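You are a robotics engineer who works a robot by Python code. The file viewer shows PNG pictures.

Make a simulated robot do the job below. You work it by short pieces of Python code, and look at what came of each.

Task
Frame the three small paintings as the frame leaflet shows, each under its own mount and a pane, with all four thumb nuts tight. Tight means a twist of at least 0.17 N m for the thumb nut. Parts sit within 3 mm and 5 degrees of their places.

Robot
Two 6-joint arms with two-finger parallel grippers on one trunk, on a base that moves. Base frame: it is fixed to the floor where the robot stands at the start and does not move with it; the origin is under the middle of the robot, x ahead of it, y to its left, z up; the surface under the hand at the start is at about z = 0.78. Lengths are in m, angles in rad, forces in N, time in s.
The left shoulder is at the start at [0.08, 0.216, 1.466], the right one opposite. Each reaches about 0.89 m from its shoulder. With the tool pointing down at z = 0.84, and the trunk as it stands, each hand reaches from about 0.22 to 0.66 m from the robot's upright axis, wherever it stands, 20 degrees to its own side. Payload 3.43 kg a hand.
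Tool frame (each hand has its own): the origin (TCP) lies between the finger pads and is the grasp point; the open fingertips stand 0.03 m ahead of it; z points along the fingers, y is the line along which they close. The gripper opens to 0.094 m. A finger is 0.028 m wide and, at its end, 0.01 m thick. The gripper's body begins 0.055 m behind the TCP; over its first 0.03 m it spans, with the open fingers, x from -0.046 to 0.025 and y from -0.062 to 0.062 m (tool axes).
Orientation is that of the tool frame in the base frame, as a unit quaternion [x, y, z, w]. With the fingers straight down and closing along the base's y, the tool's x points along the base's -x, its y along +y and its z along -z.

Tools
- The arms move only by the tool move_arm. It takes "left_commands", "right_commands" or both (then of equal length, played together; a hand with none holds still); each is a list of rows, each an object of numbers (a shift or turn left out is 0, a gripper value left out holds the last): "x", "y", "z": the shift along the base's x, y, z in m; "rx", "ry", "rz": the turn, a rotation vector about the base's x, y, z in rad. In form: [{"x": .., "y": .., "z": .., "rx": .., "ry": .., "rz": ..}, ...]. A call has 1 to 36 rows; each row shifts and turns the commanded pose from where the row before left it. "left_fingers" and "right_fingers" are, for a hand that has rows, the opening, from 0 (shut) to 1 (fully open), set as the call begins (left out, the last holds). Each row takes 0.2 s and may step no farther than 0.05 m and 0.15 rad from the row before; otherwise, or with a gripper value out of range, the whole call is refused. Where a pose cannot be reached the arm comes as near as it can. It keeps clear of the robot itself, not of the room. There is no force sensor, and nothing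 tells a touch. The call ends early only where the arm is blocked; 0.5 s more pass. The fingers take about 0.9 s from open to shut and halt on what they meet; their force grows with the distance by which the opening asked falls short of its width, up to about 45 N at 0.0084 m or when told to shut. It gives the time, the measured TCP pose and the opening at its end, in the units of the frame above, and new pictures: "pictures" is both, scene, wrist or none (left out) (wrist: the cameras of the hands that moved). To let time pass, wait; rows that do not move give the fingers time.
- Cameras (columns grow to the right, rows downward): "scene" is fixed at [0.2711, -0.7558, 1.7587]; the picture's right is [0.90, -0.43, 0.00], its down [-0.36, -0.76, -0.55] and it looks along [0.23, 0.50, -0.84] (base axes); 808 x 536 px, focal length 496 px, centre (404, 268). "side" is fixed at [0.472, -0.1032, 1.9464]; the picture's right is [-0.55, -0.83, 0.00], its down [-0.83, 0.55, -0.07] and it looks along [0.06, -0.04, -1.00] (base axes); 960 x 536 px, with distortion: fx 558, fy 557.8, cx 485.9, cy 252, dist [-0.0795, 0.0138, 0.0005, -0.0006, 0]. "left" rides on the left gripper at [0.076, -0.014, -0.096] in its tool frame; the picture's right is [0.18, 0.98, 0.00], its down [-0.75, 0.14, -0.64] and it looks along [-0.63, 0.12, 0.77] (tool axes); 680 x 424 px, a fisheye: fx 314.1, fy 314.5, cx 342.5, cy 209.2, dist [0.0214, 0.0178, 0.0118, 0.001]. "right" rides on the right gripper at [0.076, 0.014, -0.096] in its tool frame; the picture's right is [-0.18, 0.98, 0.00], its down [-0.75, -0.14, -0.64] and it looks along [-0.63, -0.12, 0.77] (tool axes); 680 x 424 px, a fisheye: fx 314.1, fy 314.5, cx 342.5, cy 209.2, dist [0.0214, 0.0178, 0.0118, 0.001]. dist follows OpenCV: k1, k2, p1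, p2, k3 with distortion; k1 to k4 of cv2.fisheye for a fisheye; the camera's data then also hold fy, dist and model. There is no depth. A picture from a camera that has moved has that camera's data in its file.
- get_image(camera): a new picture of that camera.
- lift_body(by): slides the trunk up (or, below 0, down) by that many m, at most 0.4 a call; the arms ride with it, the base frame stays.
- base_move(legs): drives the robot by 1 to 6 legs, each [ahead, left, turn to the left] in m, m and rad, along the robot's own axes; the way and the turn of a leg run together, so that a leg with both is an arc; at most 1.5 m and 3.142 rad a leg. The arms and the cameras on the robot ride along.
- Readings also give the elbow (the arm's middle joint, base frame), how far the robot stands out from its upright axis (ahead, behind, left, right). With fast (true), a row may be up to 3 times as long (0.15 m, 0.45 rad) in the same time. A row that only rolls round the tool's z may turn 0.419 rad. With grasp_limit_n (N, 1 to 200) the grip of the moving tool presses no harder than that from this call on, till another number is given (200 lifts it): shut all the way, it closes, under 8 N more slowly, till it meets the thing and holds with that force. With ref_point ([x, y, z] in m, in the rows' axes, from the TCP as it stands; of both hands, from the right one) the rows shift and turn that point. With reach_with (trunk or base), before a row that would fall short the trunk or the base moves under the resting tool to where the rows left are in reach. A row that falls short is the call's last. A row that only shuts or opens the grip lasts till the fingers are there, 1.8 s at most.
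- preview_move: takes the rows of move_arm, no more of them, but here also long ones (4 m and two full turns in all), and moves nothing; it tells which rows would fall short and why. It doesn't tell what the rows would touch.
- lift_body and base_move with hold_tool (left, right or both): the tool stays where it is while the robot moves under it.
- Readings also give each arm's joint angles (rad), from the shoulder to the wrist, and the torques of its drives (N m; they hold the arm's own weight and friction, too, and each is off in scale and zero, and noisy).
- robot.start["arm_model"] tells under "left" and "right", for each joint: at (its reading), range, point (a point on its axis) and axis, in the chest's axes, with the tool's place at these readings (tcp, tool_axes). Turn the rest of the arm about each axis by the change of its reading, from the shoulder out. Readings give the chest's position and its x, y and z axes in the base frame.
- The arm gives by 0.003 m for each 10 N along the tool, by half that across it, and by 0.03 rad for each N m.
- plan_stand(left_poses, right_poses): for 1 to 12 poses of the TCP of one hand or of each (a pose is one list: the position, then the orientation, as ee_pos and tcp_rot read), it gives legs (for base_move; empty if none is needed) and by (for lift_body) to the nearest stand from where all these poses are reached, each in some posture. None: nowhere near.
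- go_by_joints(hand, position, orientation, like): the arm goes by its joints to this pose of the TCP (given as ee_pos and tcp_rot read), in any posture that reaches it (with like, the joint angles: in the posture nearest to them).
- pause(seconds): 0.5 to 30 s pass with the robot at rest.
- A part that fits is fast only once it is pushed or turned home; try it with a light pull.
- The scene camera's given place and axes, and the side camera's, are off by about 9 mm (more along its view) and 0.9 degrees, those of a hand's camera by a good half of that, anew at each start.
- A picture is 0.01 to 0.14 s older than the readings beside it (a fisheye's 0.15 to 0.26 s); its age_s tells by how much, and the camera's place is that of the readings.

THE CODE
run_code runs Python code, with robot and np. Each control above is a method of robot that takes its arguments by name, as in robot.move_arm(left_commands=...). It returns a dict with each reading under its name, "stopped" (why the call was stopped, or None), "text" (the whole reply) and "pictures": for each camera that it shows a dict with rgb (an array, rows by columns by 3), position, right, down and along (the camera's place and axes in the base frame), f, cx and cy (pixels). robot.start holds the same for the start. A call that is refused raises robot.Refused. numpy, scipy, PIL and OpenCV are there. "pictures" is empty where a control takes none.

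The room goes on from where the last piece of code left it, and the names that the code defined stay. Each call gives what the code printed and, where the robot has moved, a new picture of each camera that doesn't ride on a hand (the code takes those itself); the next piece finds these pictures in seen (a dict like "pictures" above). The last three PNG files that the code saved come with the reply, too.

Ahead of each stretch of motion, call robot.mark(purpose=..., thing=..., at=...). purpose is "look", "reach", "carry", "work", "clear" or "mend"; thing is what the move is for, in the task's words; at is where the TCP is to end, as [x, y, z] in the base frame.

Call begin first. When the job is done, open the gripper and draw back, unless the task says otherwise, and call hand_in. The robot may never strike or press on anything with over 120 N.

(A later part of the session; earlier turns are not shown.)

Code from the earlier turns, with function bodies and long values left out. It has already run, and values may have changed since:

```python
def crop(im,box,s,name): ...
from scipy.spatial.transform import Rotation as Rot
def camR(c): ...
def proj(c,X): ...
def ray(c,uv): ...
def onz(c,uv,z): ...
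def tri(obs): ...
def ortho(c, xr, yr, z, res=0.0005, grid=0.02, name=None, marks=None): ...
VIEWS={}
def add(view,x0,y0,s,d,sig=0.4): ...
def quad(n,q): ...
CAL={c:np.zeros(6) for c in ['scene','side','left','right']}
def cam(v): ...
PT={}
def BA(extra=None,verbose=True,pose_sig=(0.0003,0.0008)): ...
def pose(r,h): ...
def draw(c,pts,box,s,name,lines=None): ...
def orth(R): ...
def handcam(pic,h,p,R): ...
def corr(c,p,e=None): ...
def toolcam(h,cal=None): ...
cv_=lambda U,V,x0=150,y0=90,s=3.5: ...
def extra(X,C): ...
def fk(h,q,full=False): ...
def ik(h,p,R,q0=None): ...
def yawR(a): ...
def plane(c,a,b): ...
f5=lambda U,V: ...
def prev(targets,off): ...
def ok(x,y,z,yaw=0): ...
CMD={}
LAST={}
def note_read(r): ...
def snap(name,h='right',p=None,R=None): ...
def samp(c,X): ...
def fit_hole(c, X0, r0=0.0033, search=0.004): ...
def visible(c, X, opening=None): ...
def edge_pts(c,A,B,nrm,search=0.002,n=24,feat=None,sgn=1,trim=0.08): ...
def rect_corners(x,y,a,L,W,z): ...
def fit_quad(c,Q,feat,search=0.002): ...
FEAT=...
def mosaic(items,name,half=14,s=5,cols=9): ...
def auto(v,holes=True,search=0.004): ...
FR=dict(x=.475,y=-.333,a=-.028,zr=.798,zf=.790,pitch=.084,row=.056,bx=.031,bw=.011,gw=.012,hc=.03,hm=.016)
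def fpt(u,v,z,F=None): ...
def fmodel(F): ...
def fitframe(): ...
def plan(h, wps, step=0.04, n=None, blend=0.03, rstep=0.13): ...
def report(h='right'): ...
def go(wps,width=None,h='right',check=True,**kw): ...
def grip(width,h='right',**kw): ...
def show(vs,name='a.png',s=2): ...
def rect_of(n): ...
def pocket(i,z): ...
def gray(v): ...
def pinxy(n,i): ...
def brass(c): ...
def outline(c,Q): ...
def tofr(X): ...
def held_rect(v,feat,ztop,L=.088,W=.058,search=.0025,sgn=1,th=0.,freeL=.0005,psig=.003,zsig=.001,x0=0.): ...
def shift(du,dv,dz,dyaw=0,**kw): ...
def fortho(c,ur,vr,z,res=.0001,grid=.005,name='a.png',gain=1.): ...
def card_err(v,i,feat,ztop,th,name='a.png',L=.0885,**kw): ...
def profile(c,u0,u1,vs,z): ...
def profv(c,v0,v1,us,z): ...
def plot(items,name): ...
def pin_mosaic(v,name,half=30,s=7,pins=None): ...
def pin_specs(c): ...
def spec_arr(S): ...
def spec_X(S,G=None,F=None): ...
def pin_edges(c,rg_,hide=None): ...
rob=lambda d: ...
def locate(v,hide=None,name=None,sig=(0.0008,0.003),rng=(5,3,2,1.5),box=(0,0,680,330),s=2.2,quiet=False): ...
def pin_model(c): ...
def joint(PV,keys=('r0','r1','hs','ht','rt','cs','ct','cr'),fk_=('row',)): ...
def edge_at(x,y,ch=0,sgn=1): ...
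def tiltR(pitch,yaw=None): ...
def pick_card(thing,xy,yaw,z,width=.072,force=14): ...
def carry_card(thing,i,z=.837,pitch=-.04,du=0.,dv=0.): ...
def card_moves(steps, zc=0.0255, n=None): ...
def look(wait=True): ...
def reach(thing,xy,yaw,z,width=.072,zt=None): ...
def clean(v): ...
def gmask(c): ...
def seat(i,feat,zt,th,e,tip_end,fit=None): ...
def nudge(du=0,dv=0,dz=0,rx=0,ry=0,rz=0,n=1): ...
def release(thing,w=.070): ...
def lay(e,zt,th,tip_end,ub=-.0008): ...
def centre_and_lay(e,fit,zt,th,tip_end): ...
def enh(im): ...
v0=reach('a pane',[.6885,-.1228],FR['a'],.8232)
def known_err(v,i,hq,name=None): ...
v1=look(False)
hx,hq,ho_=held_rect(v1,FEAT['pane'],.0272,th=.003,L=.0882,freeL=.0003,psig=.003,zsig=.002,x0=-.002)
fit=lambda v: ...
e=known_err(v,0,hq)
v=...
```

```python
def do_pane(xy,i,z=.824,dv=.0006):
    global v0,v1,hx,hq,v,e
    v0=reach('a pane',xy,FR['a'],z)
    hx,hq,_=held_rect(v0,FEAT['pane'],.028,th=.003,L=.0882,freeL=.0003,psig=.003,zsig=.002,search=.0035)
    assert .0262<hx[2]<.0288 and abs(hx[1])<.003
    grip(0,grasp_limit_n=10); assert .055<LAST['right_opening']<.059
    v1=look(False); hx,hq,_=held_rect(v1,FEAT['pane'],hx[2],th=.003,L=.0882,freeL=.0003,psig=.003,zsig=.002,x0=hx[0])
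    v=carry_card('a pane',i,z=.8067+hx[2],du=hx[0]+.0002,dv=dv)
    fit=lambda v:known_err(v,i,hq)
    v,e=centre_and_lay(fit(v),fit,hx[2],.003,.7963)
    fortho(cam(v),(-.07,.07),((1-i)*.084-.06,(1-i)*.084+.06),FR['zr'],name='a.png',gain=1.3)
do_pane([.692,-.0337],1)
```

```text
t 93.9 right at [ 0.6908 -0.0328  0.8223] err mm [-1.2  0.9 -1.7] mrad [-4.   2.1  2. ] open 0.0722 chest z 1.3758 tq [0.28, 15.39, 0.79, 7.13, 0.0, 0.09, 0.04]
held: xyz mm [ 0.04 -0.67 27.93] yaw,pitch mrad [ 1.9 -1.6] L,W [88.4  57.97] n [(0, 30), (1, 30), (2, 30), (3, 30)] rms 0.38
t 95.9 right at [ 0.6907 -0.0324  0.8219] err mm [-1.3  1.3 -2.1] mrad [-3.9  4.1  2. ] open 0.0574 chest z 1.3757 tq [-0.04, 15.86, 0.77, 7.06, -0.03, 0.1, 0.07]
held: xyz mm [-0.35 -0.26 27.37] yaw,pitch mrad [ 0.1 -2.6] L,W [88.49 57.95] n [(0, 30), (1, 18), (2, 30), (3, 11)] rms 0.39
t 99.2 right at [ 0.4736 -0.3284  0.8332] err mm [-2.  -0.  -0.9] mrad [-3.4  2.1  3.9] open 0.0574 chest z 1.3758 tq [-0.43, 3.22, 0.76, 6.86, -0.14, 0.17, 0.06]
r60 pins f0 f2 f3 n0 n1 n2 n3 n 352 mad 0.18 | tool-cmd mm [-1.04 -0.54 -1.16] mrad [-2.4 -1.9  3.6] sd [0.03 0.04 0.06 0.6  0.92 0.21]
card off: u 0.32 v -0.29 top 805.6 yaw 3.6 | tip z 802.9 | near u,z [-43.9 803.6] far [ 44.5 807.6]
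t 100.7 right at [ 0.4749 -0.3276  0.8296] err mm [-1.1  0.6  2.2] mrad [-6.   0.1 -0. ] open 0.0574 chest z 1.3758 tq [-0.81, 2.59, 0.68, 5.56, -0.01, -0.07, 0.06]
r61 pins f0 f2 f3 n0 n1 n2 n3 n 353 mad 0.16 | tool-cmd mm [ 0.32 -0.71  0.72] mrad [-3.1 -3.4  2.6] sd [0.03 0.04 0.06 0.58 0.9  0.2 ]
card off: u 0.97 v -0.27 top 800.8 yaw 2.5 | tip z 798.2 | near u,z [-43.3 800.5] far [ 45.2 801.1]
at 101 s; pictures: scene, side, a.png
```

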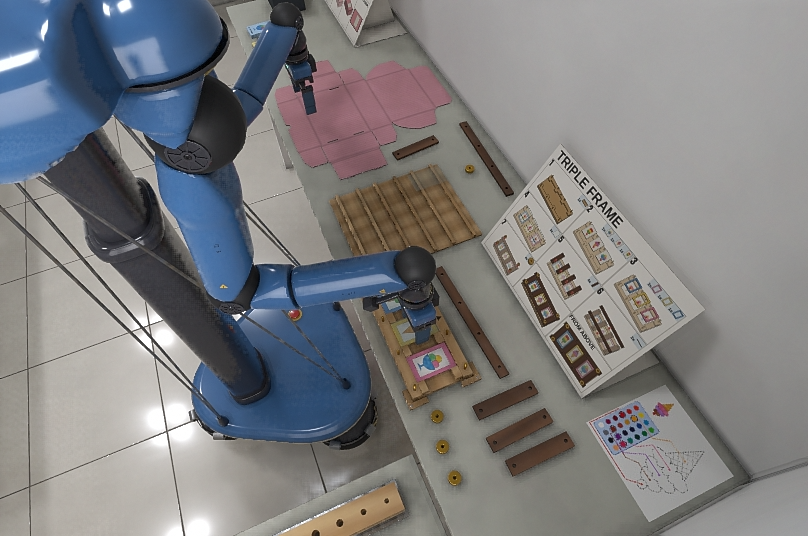

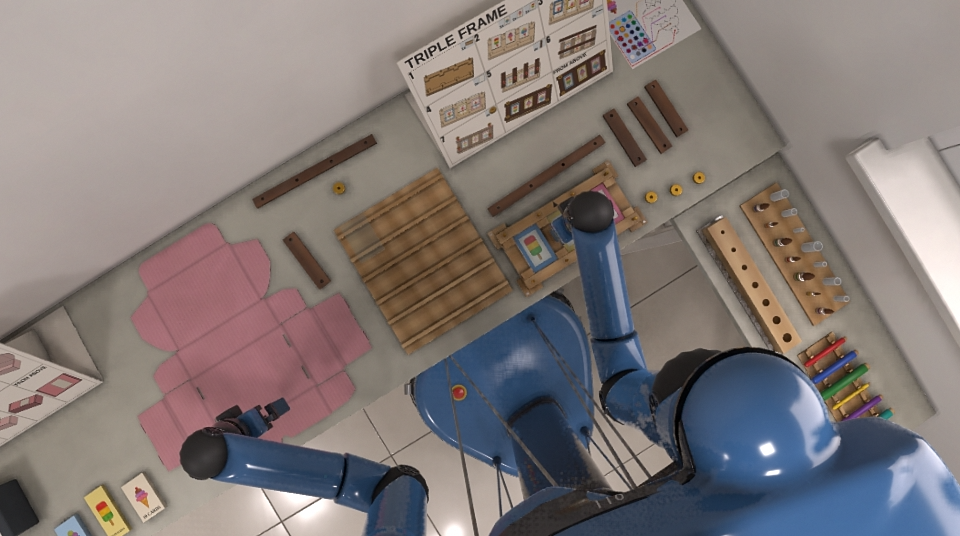

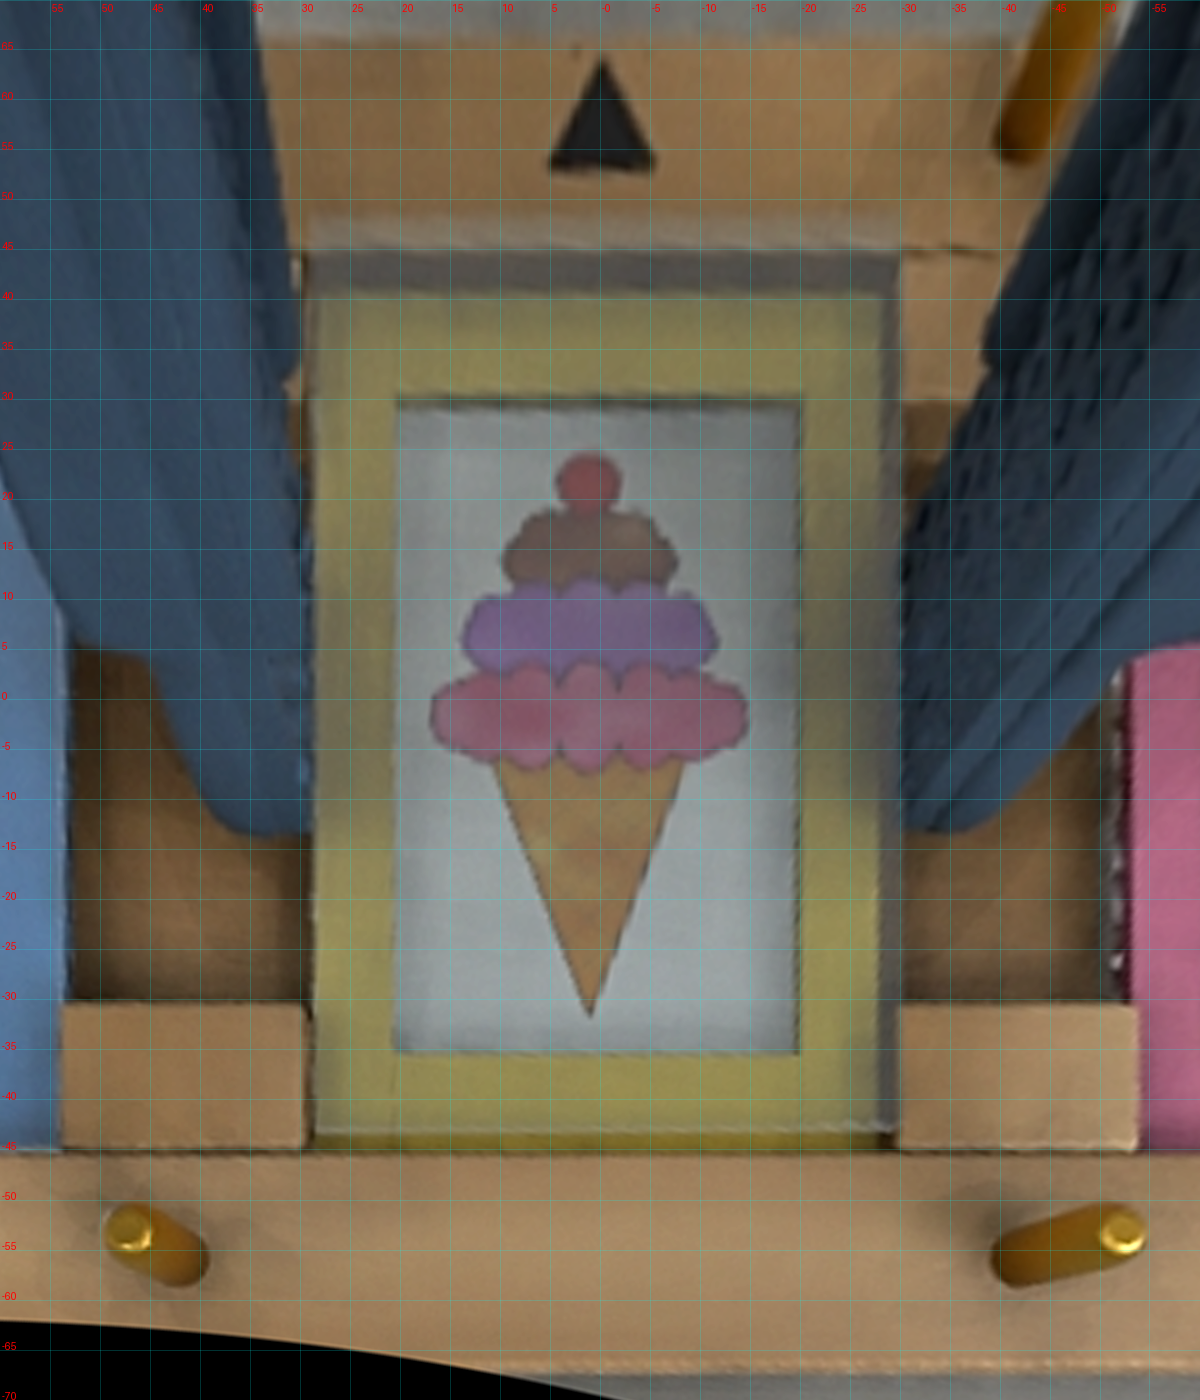

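```python
robot.mark(purpose='mend',thing='a pane',at=list(CMD['right'][0]))
card_moves([(-.0003,0,.0018,0,0),(-.0007,.0002,.0018,0,0)],zc=.029); v=look(); e=known_err(v,1,hq)
```

```text
t 102.1 right at [ 0.4728 -0.3275  0.8284] err mm [-2.5  0.5 -0.8] mrad [-5.9  4.1  2. ] open 0.0574 chest z 1.3765 tq [-0.61, 4.33, 0.69, 6.97, -0.17, 0.1, 0.1]
r62 pins f0 f2 f3 n0 n1 n2 n3 n 356 mad 0.22 | tool-cmd mm [-0.07 -0.62 -1.07] mrad [-3.9  0.7  3.3] sd [0.03 0.04 0.05 0.57 0.89 0.2 ]
card off: u -0.23 v -0.01 top 800.8 yaw 3.2 | tip z 798.2 | near u,z [-44.5 800.7] far [ 44.  800.9]
at 103 s; pictures: scene, side
```

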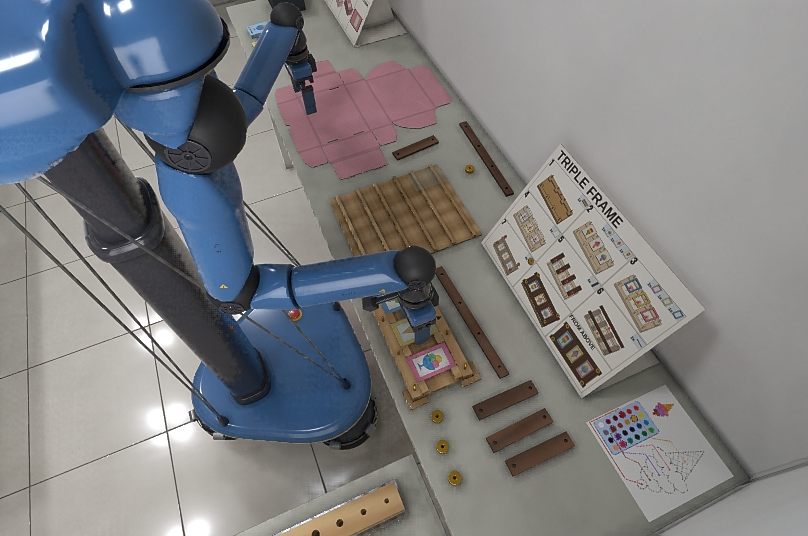

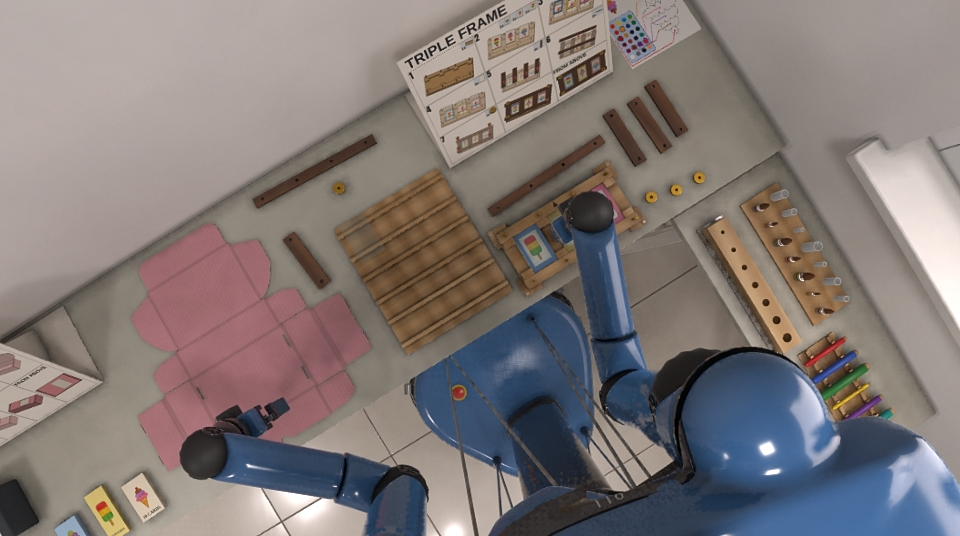

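```python
robot.mark(purpose='carry',thing='a pane',at=list(CMD['right'][0]-[0,0,.0015]))
shift(-.0001,0,-.0015,0,n=1); v=look(); e=known_err(v,1,hq)
if abs(e[0])<.00065 and abs(e[1])<.0006:
    v=release('a pane'); locate(v,outline(toolcam('right'),hq))
fortho(cam(v),(-.07,.07),(-.06,.06),FR['zr'],name='a.png',gain=1.3);
```

```text
t 103.0 right at [ 0.4741 -0.3285  0.826 ] err mm [-1.1 -0.5 -1.7] mrad [-5.9  4.1  2. ] open 0.0574 chest z 1.3765 tq [-0.09, 4.03, 0.76, 6.97, -0.03, 0.11, 0.04]
r63 pins f0 f2 f3 n0 n1 n2 n3 n 364 mad 0.23 | tool-cmd mm [ 0.12 -0.66 -0.73] mrad [-3.7 -0.3  3.3] sd [0.02 0.04 0.05 0.55 0.86 0.2 ]
card off: u -0.11 v -0.05 top 799.6 yaw 3.3 | tip z 797.0 | near u,z [-44.4 799.5] far [ 44.1 799.8]
t 104.3 right at [ 0.4744 -0.328   0.8269] err mm [-0.8  0.  -0.8] mrad [-5.9  4.1  2. ] open 0.0705 chest z 1.3765 tq [-0.58, 3.58, 0.85, 6.92, -0.1, 0.08, 0.07]
r64 pins f0 f1 f2 f3 n0 n1 n2 n3 n 339 mad 0.21 | tool-cmd mm [-0.04 -1.12 -0.92] mrad [-2.7 -0.2  2.3] sd [0.03 0.04 0.06 0.61 0.91 0.21]
at 104 s; pictures: scene, side, a.png
```

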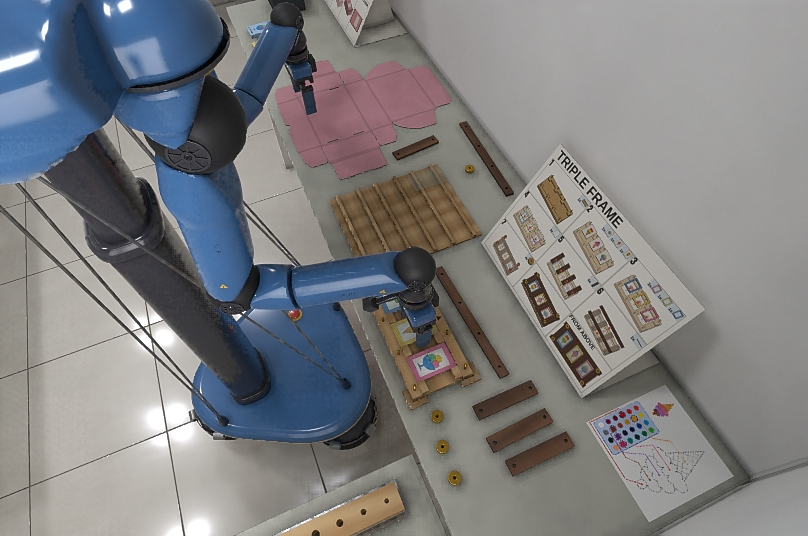

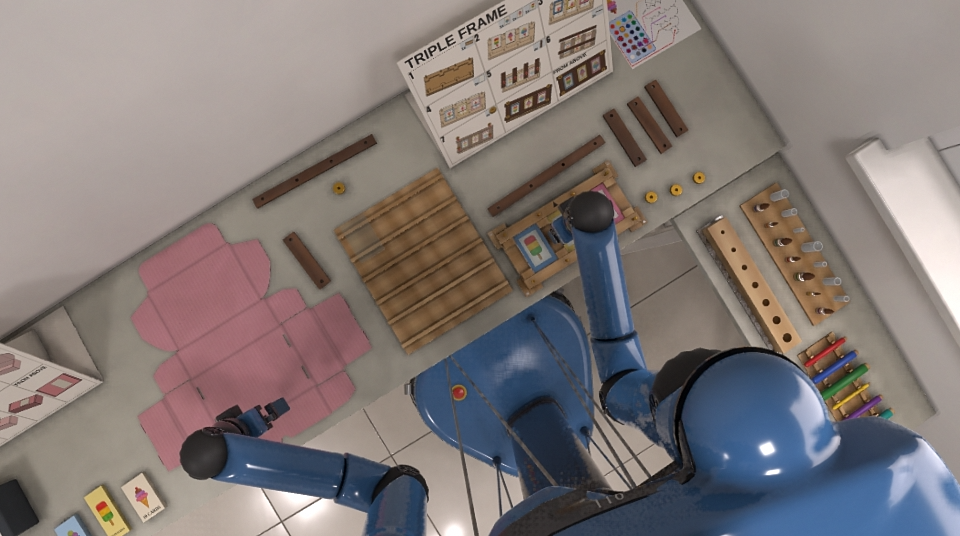

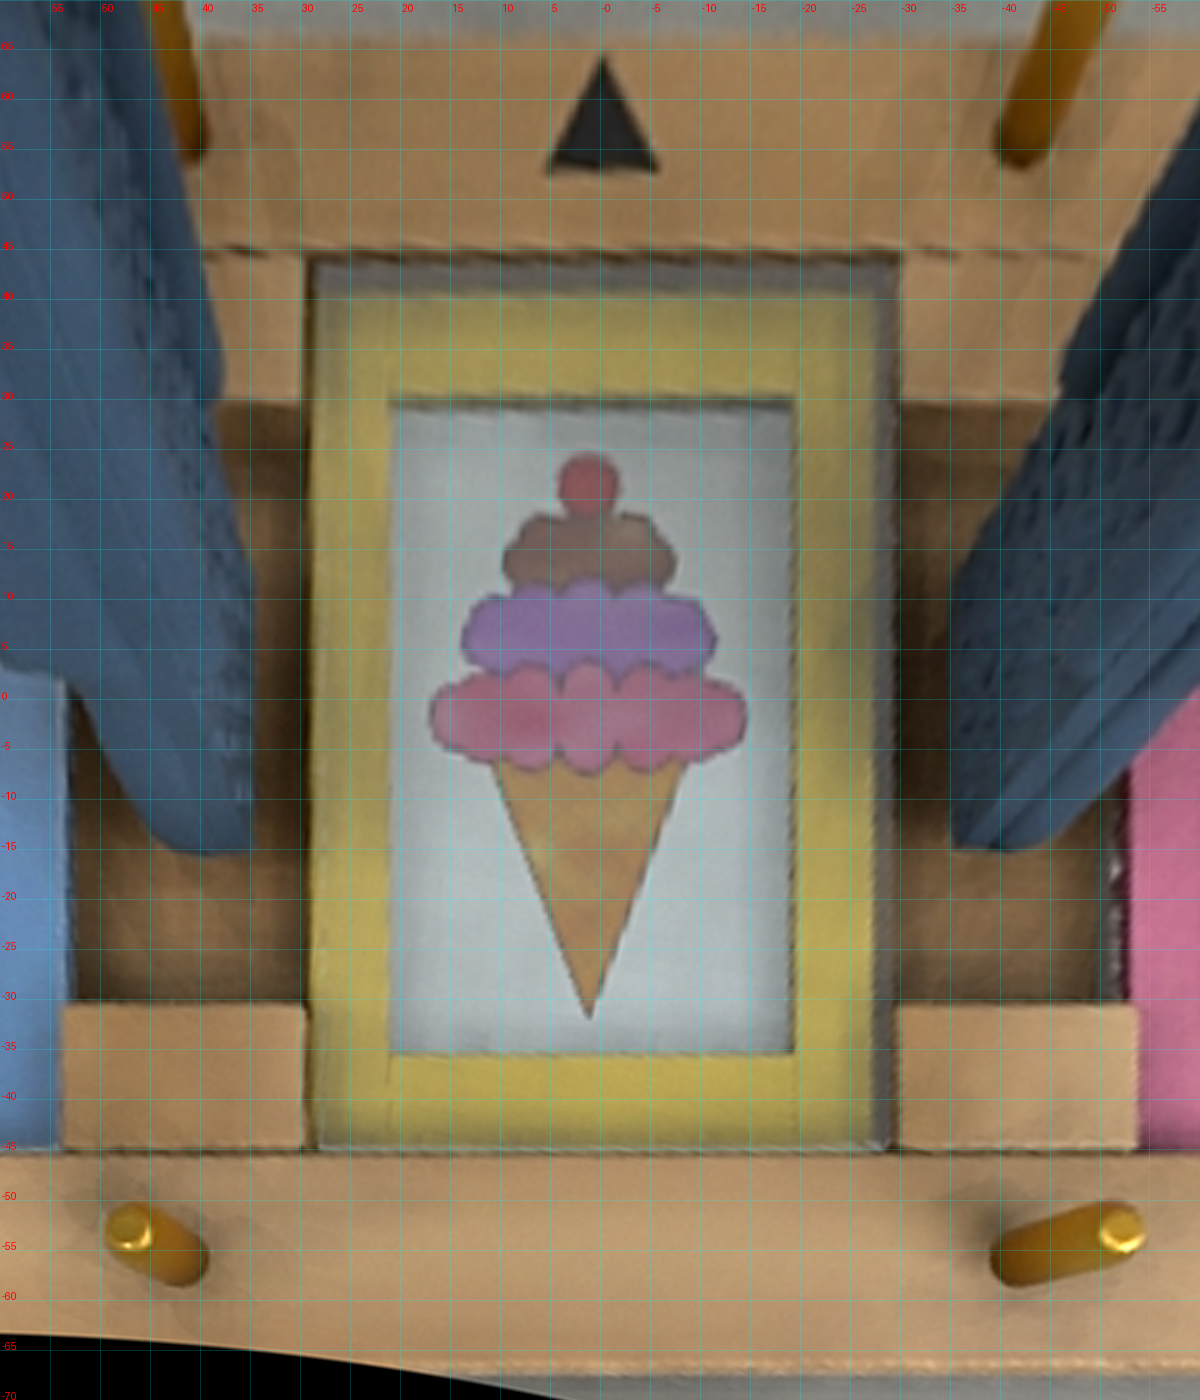

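```python
lay.__defaults__=(-.0012,)
do_pane([.694,.0493],2,z=.824,dv=.0006)
if abs(e[0])<.00065 and abs(e[1])<.0006 and e[2]<.8002:
    v=release('a pane'); locate(v,outline(toolcam('right'),hq))
    fortho(cam(v),(-.07,.07),(-.144,-.024),FR['zr'],name='b.png',gain=1.3);
```

```text
t 108.0 right at [0.6923 0.0489 0.824 ] err mm [-1.7 -0.4  0. ] mrad [-7.9  4.1  4. ] open 0.0724 chest z 1.3754 tq [-0.21, 17.19, 0.87, 7.15, -0.03, 0.12, 0.07]
held: xyz mm [-2.61  2.09 29.4 ] yaw,pitch mrad [ 4.3 -2.2] L,W [88.5  57.95] n [(0, 30), (1, 30), (2, 30), (3, 30)] rms 0.48
Traceback (most recent call last):
  File "code66", line 3, in <module>
    do_pane([.694,.0493],2,z=.824,dv=.0006)
    ~~~~~~~^^^^^^^^^^^^^^^^^^^^^^^^^^^^^^^^
  File "code63", line 6, in do_pane
    assert .0262<hx[2]<.0288 and abs(hx[1])<.003
           ^^^^^^^^^^^^^^^^^^^^^^^^^^^^^^^^^^^^^
AssertionError
at 108 s; pictures: scene, side
```

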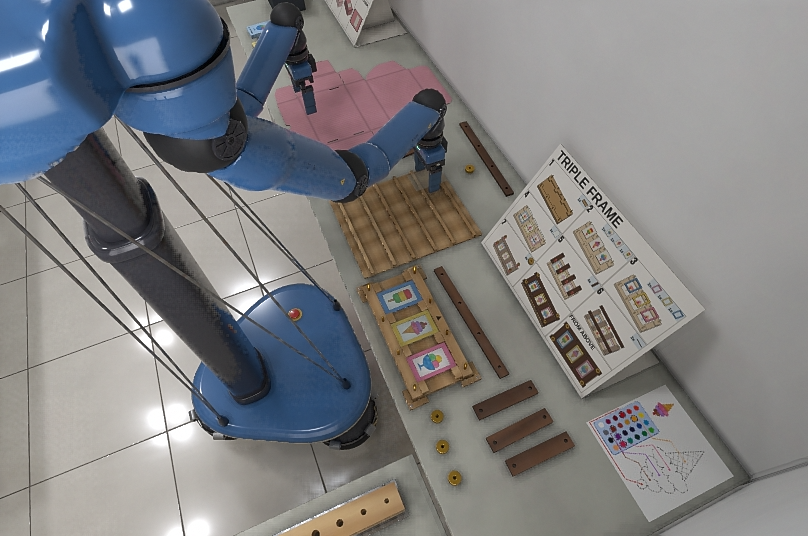

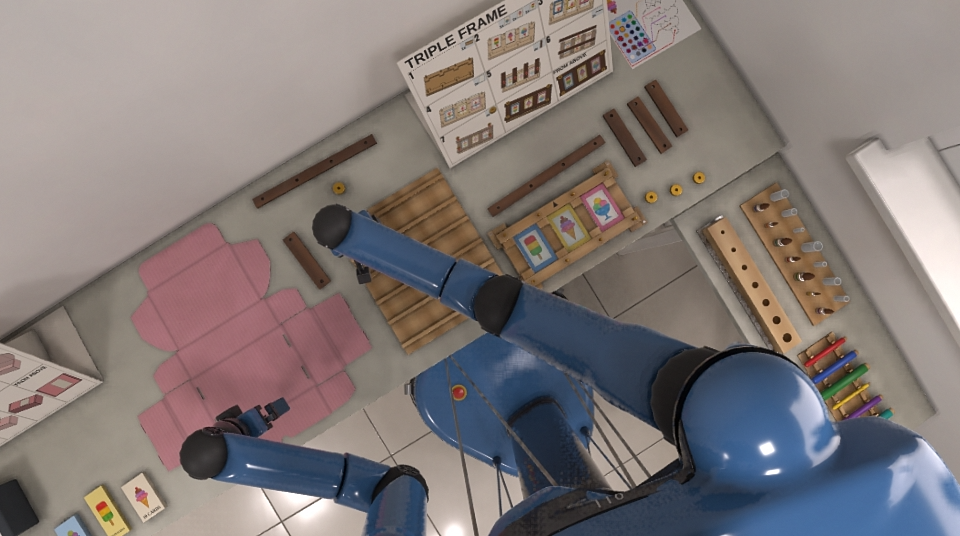

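```python
vfar=v0
shift(.0012,.0015,-.0016,0,n=1); v0=look()
hx,hq,_=held_rect(v0,FEAT['pane'],.028,th=.003,L=.0882,freeL=.0003,psig=.003,zsig=.002,search=.0035)
assert .0262<hx[2]<.0288 and abs(hx[1])<.003
grip(0,grasp_limit_n=10); assert .055<LAST['right_opening']<.059
v1=look(False); hx,hq,_=held_rect(v1,FEAT['pane'],hx[2],th=.003,L=.0882,freeL=.0003,psig=.003,zsig=.002,x0=hx[0])
v=carry_card('a pane',2,z=.8067+hx[2],du=hx[0]+.0002,dv=.0006)
fit=lambda v:known_err(v,2,hq)
v,e=centre_and_lay(fit(v),fit,hx[2],.003,.7963)
if abs(e[0])<.00065 and abs(e[1])<.0006 and e[2]<.8002:
    v=release('a pane'); locate(v,outline(toolcam('right'),hq))
fortho(cam(v),(-.07,.07),(-.144,-.024),FR['zr'],name='a.png',gain=1.3); show([vfar],'b.png',2.2)
```

```text
t 109.0 right at [0.6932 0.0502 0.8228] err mm [-2.  -0.6  0.4] mrad [-4.   2.1  2. ] open 0.0724 chest z 1.3753 tq [-0.45, 17.93, 0.74, 6.6, -0.05, 0.08, 0.1]
held: xyz mm [-1.15 -0.08 27.63] yaw,pitch mrad [ 4.7 -2.3] L,W [88.42 57.96] n [(0, 30), (1, 30), (2, 30), (3, 30)] rms 0.39
t 111.1 right at [0.6928 0.0512 0.8226] err mm [-2.4  0.4  0.2] mrad [-5.9  4.1  2. ] open 0.0572 chest z 1.3754 tq [-0.09, 17.82, 0.83, 6.38, -0.04, 0.11, 0.06]
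held: xyz mm [-0.9  -0.23 27.85] yaw,pitch mrad [-0.1 -2.2] L,W [88.58 57.93] n [(0, 30), (1, 18), (2, 30), (3, 12)] rms 0.41
t 115.0 right at [ 0.4706 -0.4124  0.8334] err mm [-2.  -0.1 -1.2] mrad [-3.3  4.1 -2.1] open 0.0572 chest z 1.3753 tq [-0.34, 4.76, 0.82, 7.09, -0.12, 0.16, 0.11]
r68 pins f0 f1 f3 n1 n2 n3 n 291 mad 0.20 | tool-cmd mm [-1.3  -1.03 -0.68] mrad [-1.6 -0.5 -3.6] sd [0.03 0.05 0.09 0.81 1.03 0.25]
card off: u 0.06 v -0.75 top 806.1 yaw -3.4 | tip z 803.9 | near u,z [-44.2 804.2] far [ 44.3 808. ]
t 115.9 right at [ 0.4707 -0.412   0.8337] err mm [-1.9 -0.2  1.2] mrad [-5.3  4.1 -4.1] open 0.0572 chest z 1.3753 tq [-0.11, 5.01, 0.94, 7.02, -0.04, 0.17, 0.04]
r69 pins f0 f1 f3 n1 n2 n3 n 286 mad 0.20 | tool-cmd mm [-0.71 -0.72 -0.15] mrad [-1.4 -0.2 -3.7] sd [0.03 0.04 0.08 0.8  1.02 0.24]
card off: u 0.63 v 0.15 top 804.6 yaw -3.6 | tip z 802.4 | near u,z [-43.6 802.7] far [ 44.9 806.5]
t 117.5 right at [ 0.4707 -0.4112  0.826 ] err mm [-1.5  0.7 -0.4] mrad [-4.  -1.9 -4. ] open 0.0572 chest z 1.3754 tq [-0.42, 4.96, 0.65, 6.02, -0.15, -0.04, 0.08]
r70 pins f0 f1 f3 n1 n2 n3 n 278 mad 0.20 | tool-cmd mm [-0.71 -0.98  0.53] mrad [-2.  -6.3 -2.7] sd [0.03 0.04 0.08 0.77 0.99 0.25]
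card off: u -0.66 v -0.21 top 799.1 yaw -2.7 | tip z 796.9 | near u,z [-45.  798.7] far [ 43.6 799.5]
at 118 s; pictures: scene, side, a.png, b.png
```

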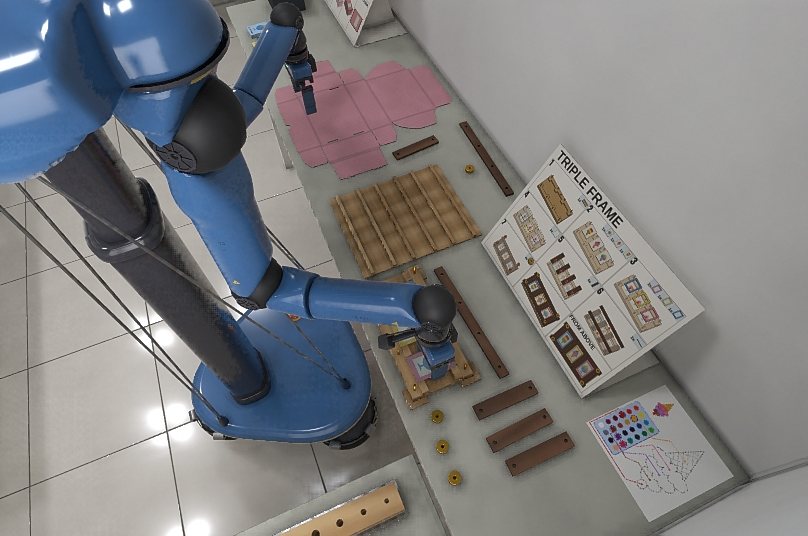

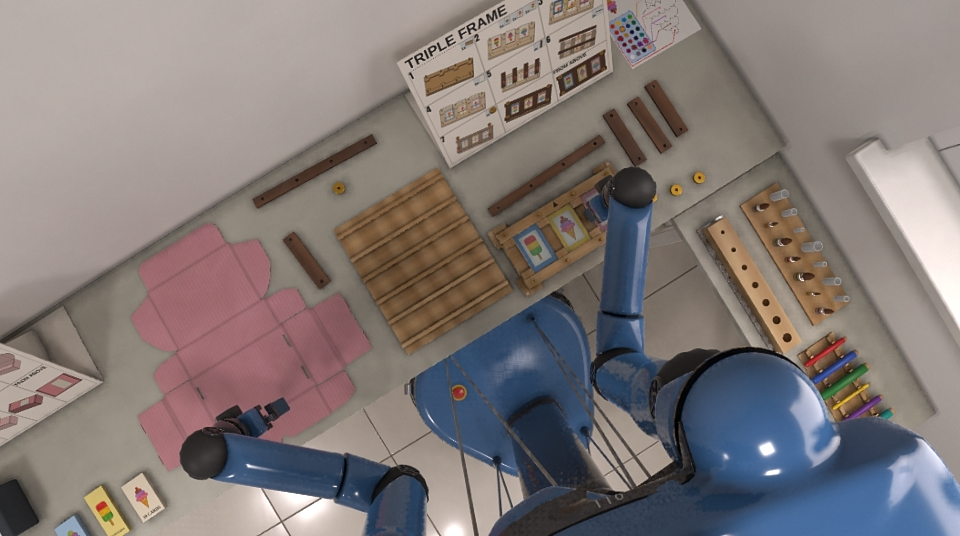

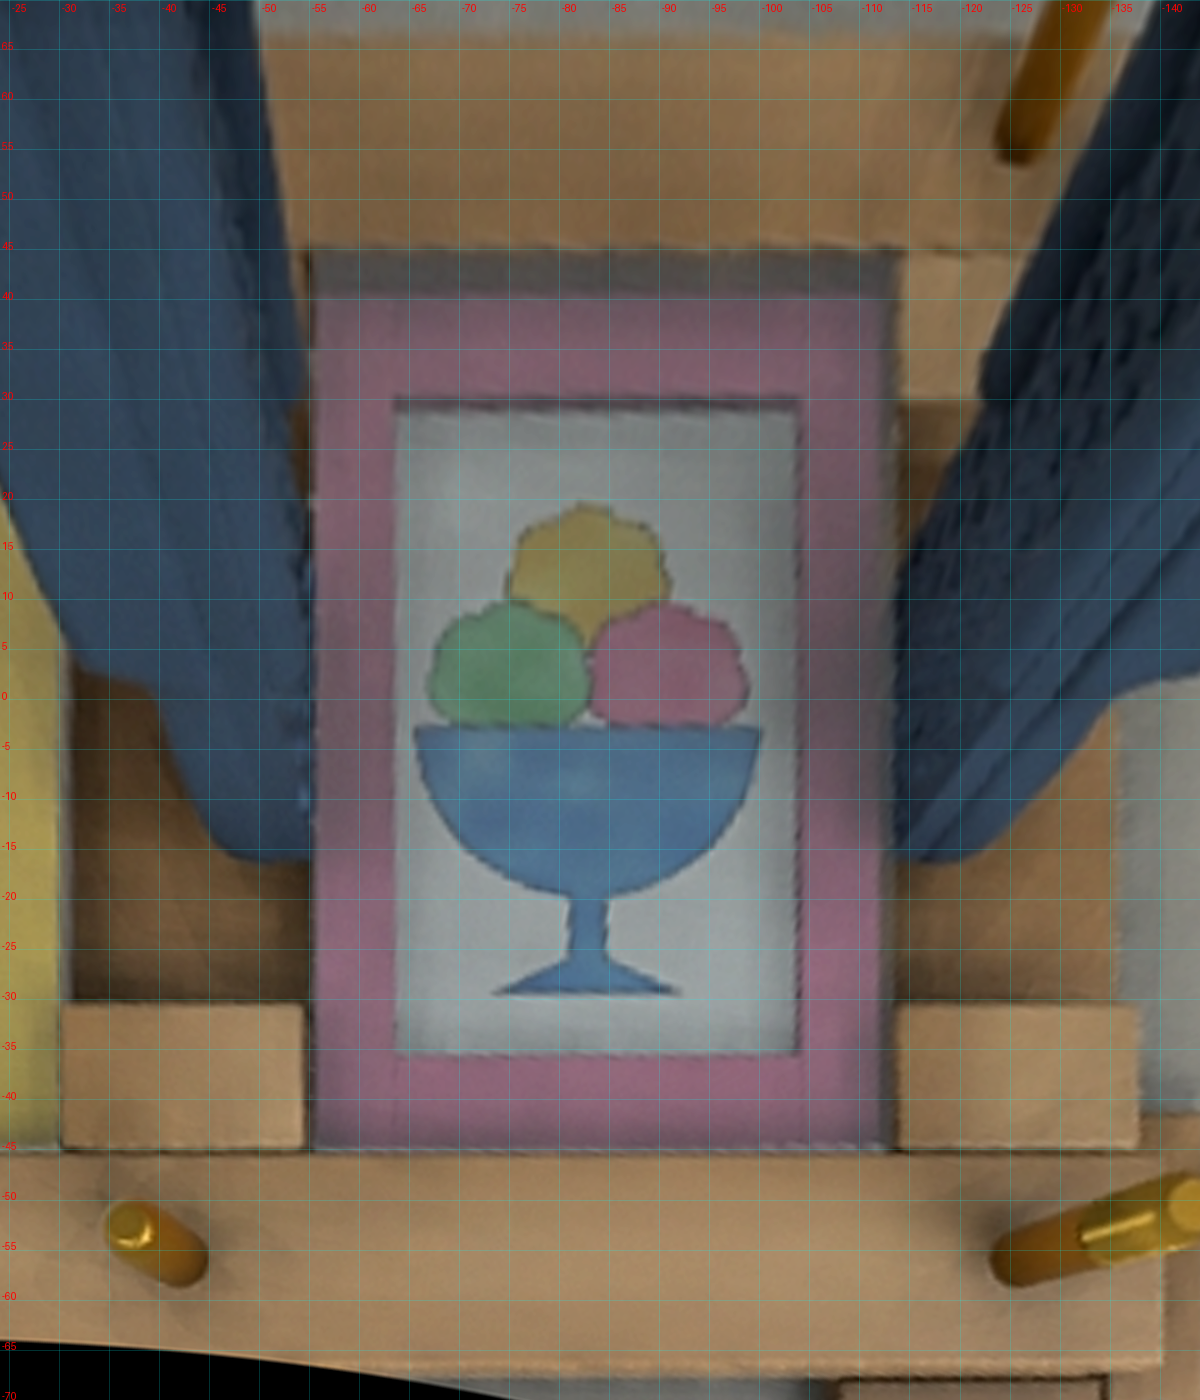

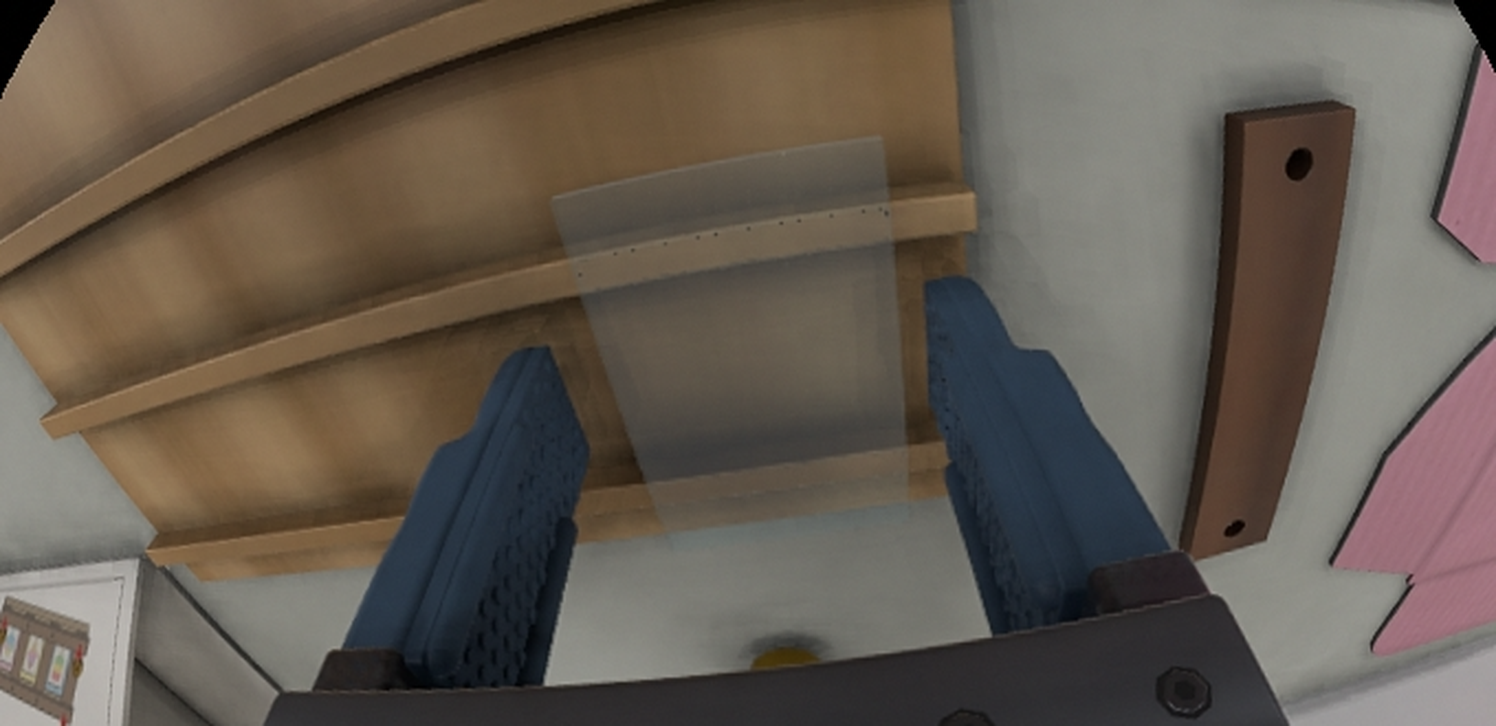

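```python
vs_=release('a pane'); locate(vs_,outline(toolcam('right'),hq))
fortho(cam(vs_),(-.07,.07),(-.144,-.024),FR['zr'],name='a.png',gain=1.3)
def bar_of(n):
    a,b=PT[n+'f'],PT[n+'n']; d=a-b; return (a+b)/2,np.arctan2(d[1],d[0])
for n in('S1','S2','S3','S4'): print(n,*bar_of(n))
C,a=bar_of('S1')
v0=reach('a short bar',C[:2],a,.8128,width=.044)
show([v0],'b.png',2.2)
```

```text
t 118.7 right at [ 0.4714 -0.4111  0.8248] err mm [-0.8  0.8 -1.6] mrad [-2.  0. -4.] open 0.0703 chest z 1.3753 tq [-0.07, 5.08, 0.8, 7.29, -0.06, 0.15, 0.05]
r71 pins f0 f1 f2 f3 n1 n2 n3 n 290 mad 0.20 | tool-cmd mm [ 0.05 -1.41 -1.08] mrad [-0.2 -4.1 -2.3] sd [0.03 0.04 0.09 0.82 1.   0.25]
S1 [ 0.5723 -0.5442  0.7857] -0.028758790063441866
S2 [ 0.5657 -0.6069  0.7857] 0.007080322172428915
S3 [ 0.5768 -0.6601  0.7857] -0.029111802436489295
S4 [0.7221 0.1767 0.7857] 0.08112932025285811
t 120.9 right at [ 0.5692 -0.5441  0.8116] err mm [-3.1  0.1 -1.2] mrad [-4.1 -3.9  2.8] open 0.0463 chest z 1.3754 tq [-0.42, 12.93, 0.82, 7.26, -0.12, 0.08, 0.09]
at 121 s; pictures: scene, side, a.png, b.png
```

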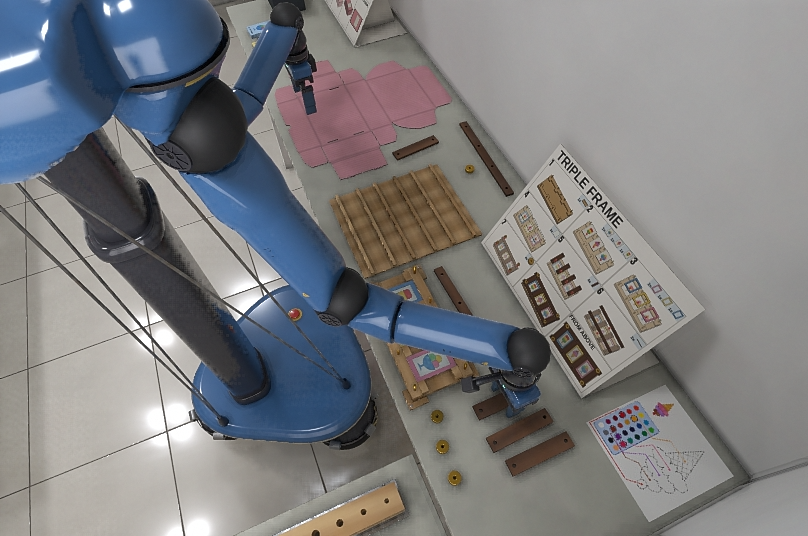

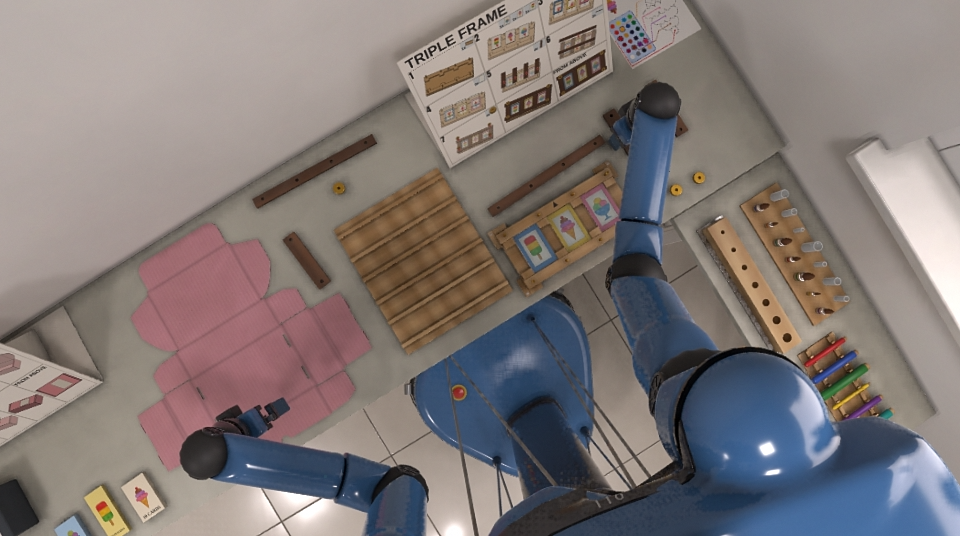

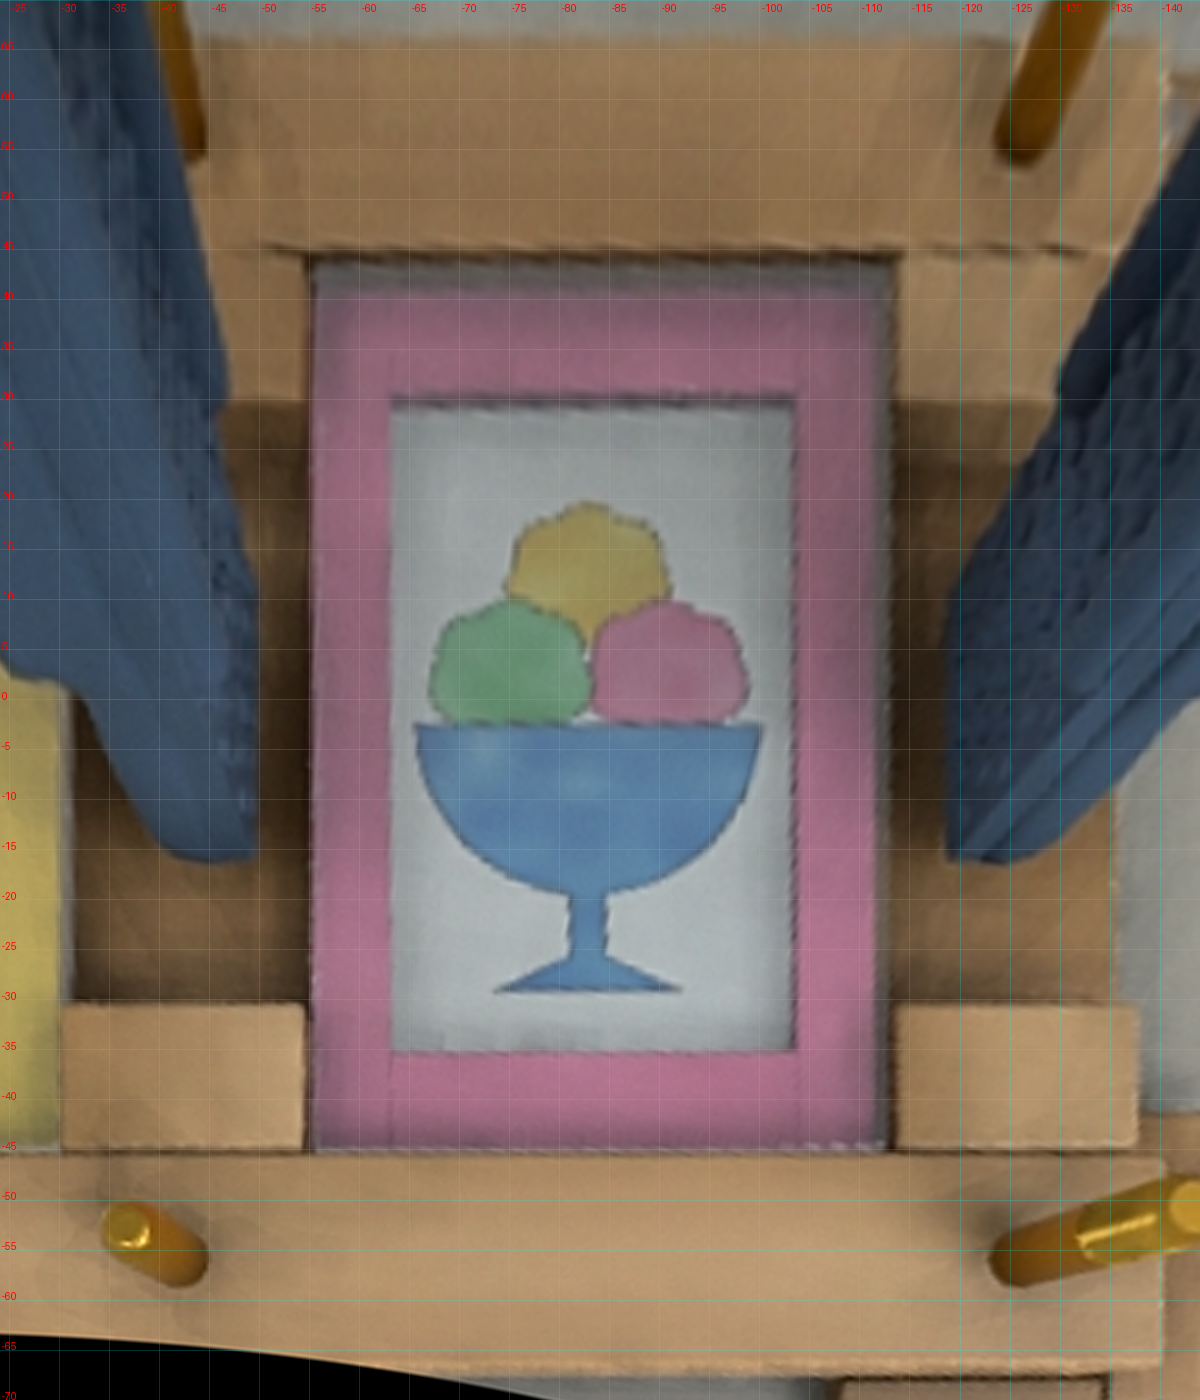

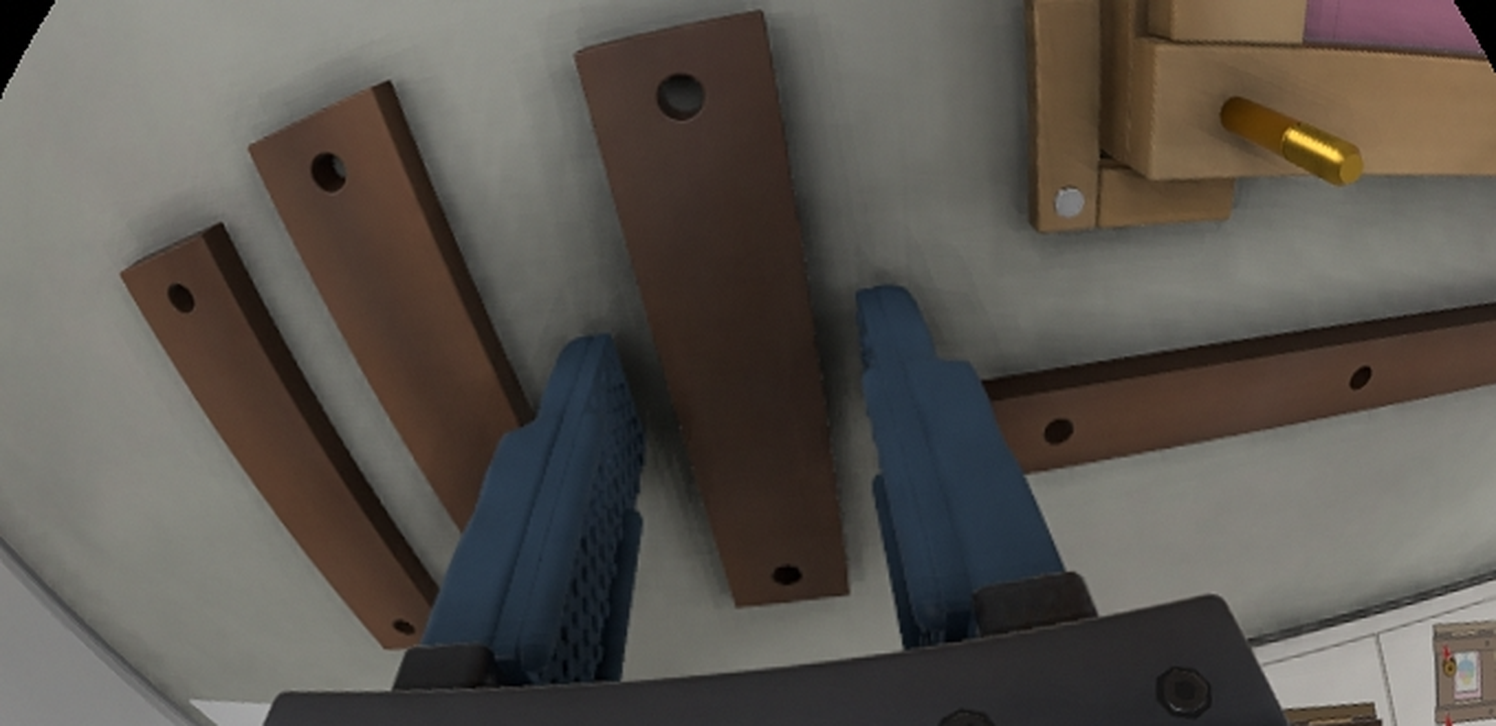

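```python
def tcam(v):
    c=corr(handcam(dict(VIEWS[v][0]),'right',np.zeros(3),Rot.identity()),CAL['right']); return c
def held_bar(v,zt=.0263,x0=0.,gap=.112,pitch=0.,name=None,search=.004):
    c=tcam(v); z=zt
    for it in range(3):
        H=[fit_hole(c,[x0+s*gap/2,0,z-s*pitch*gap/2],r0=.0035,search=search) for s in(1,-1)]
        d=np.linalg.norm(H[0][0]-H[1][0]); cz=c['position'][2]; k=gap/d
        Hs=[c['position']+(h[0]-c['position'])*k for h in H]; z=(Hs[0][2]+Hs[1][2])/2; x0=(Hs[0][0]+Hs[1][0])/2
    print('bar holes in tool mm',np.round(np.array(Hs)*1e3,2).tolist(),'r',[round(h[1]*1e3,2) for h in H],'res',[round(h[2],2) for h in H])
    if name:
        a=np.linspace(0,6.283,13); draw(c,Hs,(240,0,440,290),4,name,[h+.0035*np.c_[np.cos(a),np.sin(a),0*a] for h in Hs])
    return np.array(Hs)
H=held_bar(v0,name='a.png')
FEAT['bar']=lambda p:-p[...,2]
held_rect(v0,FEAT['bar'],H[0,2],L=.132,W=.03,freeL=.003,zsig=.0001,x0=H[:,0].mean(),search=.003)
c=tcam(v0); ortho(c,(-.075,.075),(-.13,.03),H[0,2],.00015,.005,'b.png');
```

```text
bar holes in tool mm [[54.63, 0.18, 26.49], [-57.37, -0.31, 26.49]] r [np.float64(3.75), np.float64(3.52)] res [0.06, 0.15]
held: xyz mm [-1.05  0.16 26.51] yaw,pitch mrad [3.6 0.5] L,W [133.74  29.94] n [(0, 30), (1, 30), (2, 30), (3, 30)] rms 0.73
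at 121 s; pictures: a.png, b.png
```

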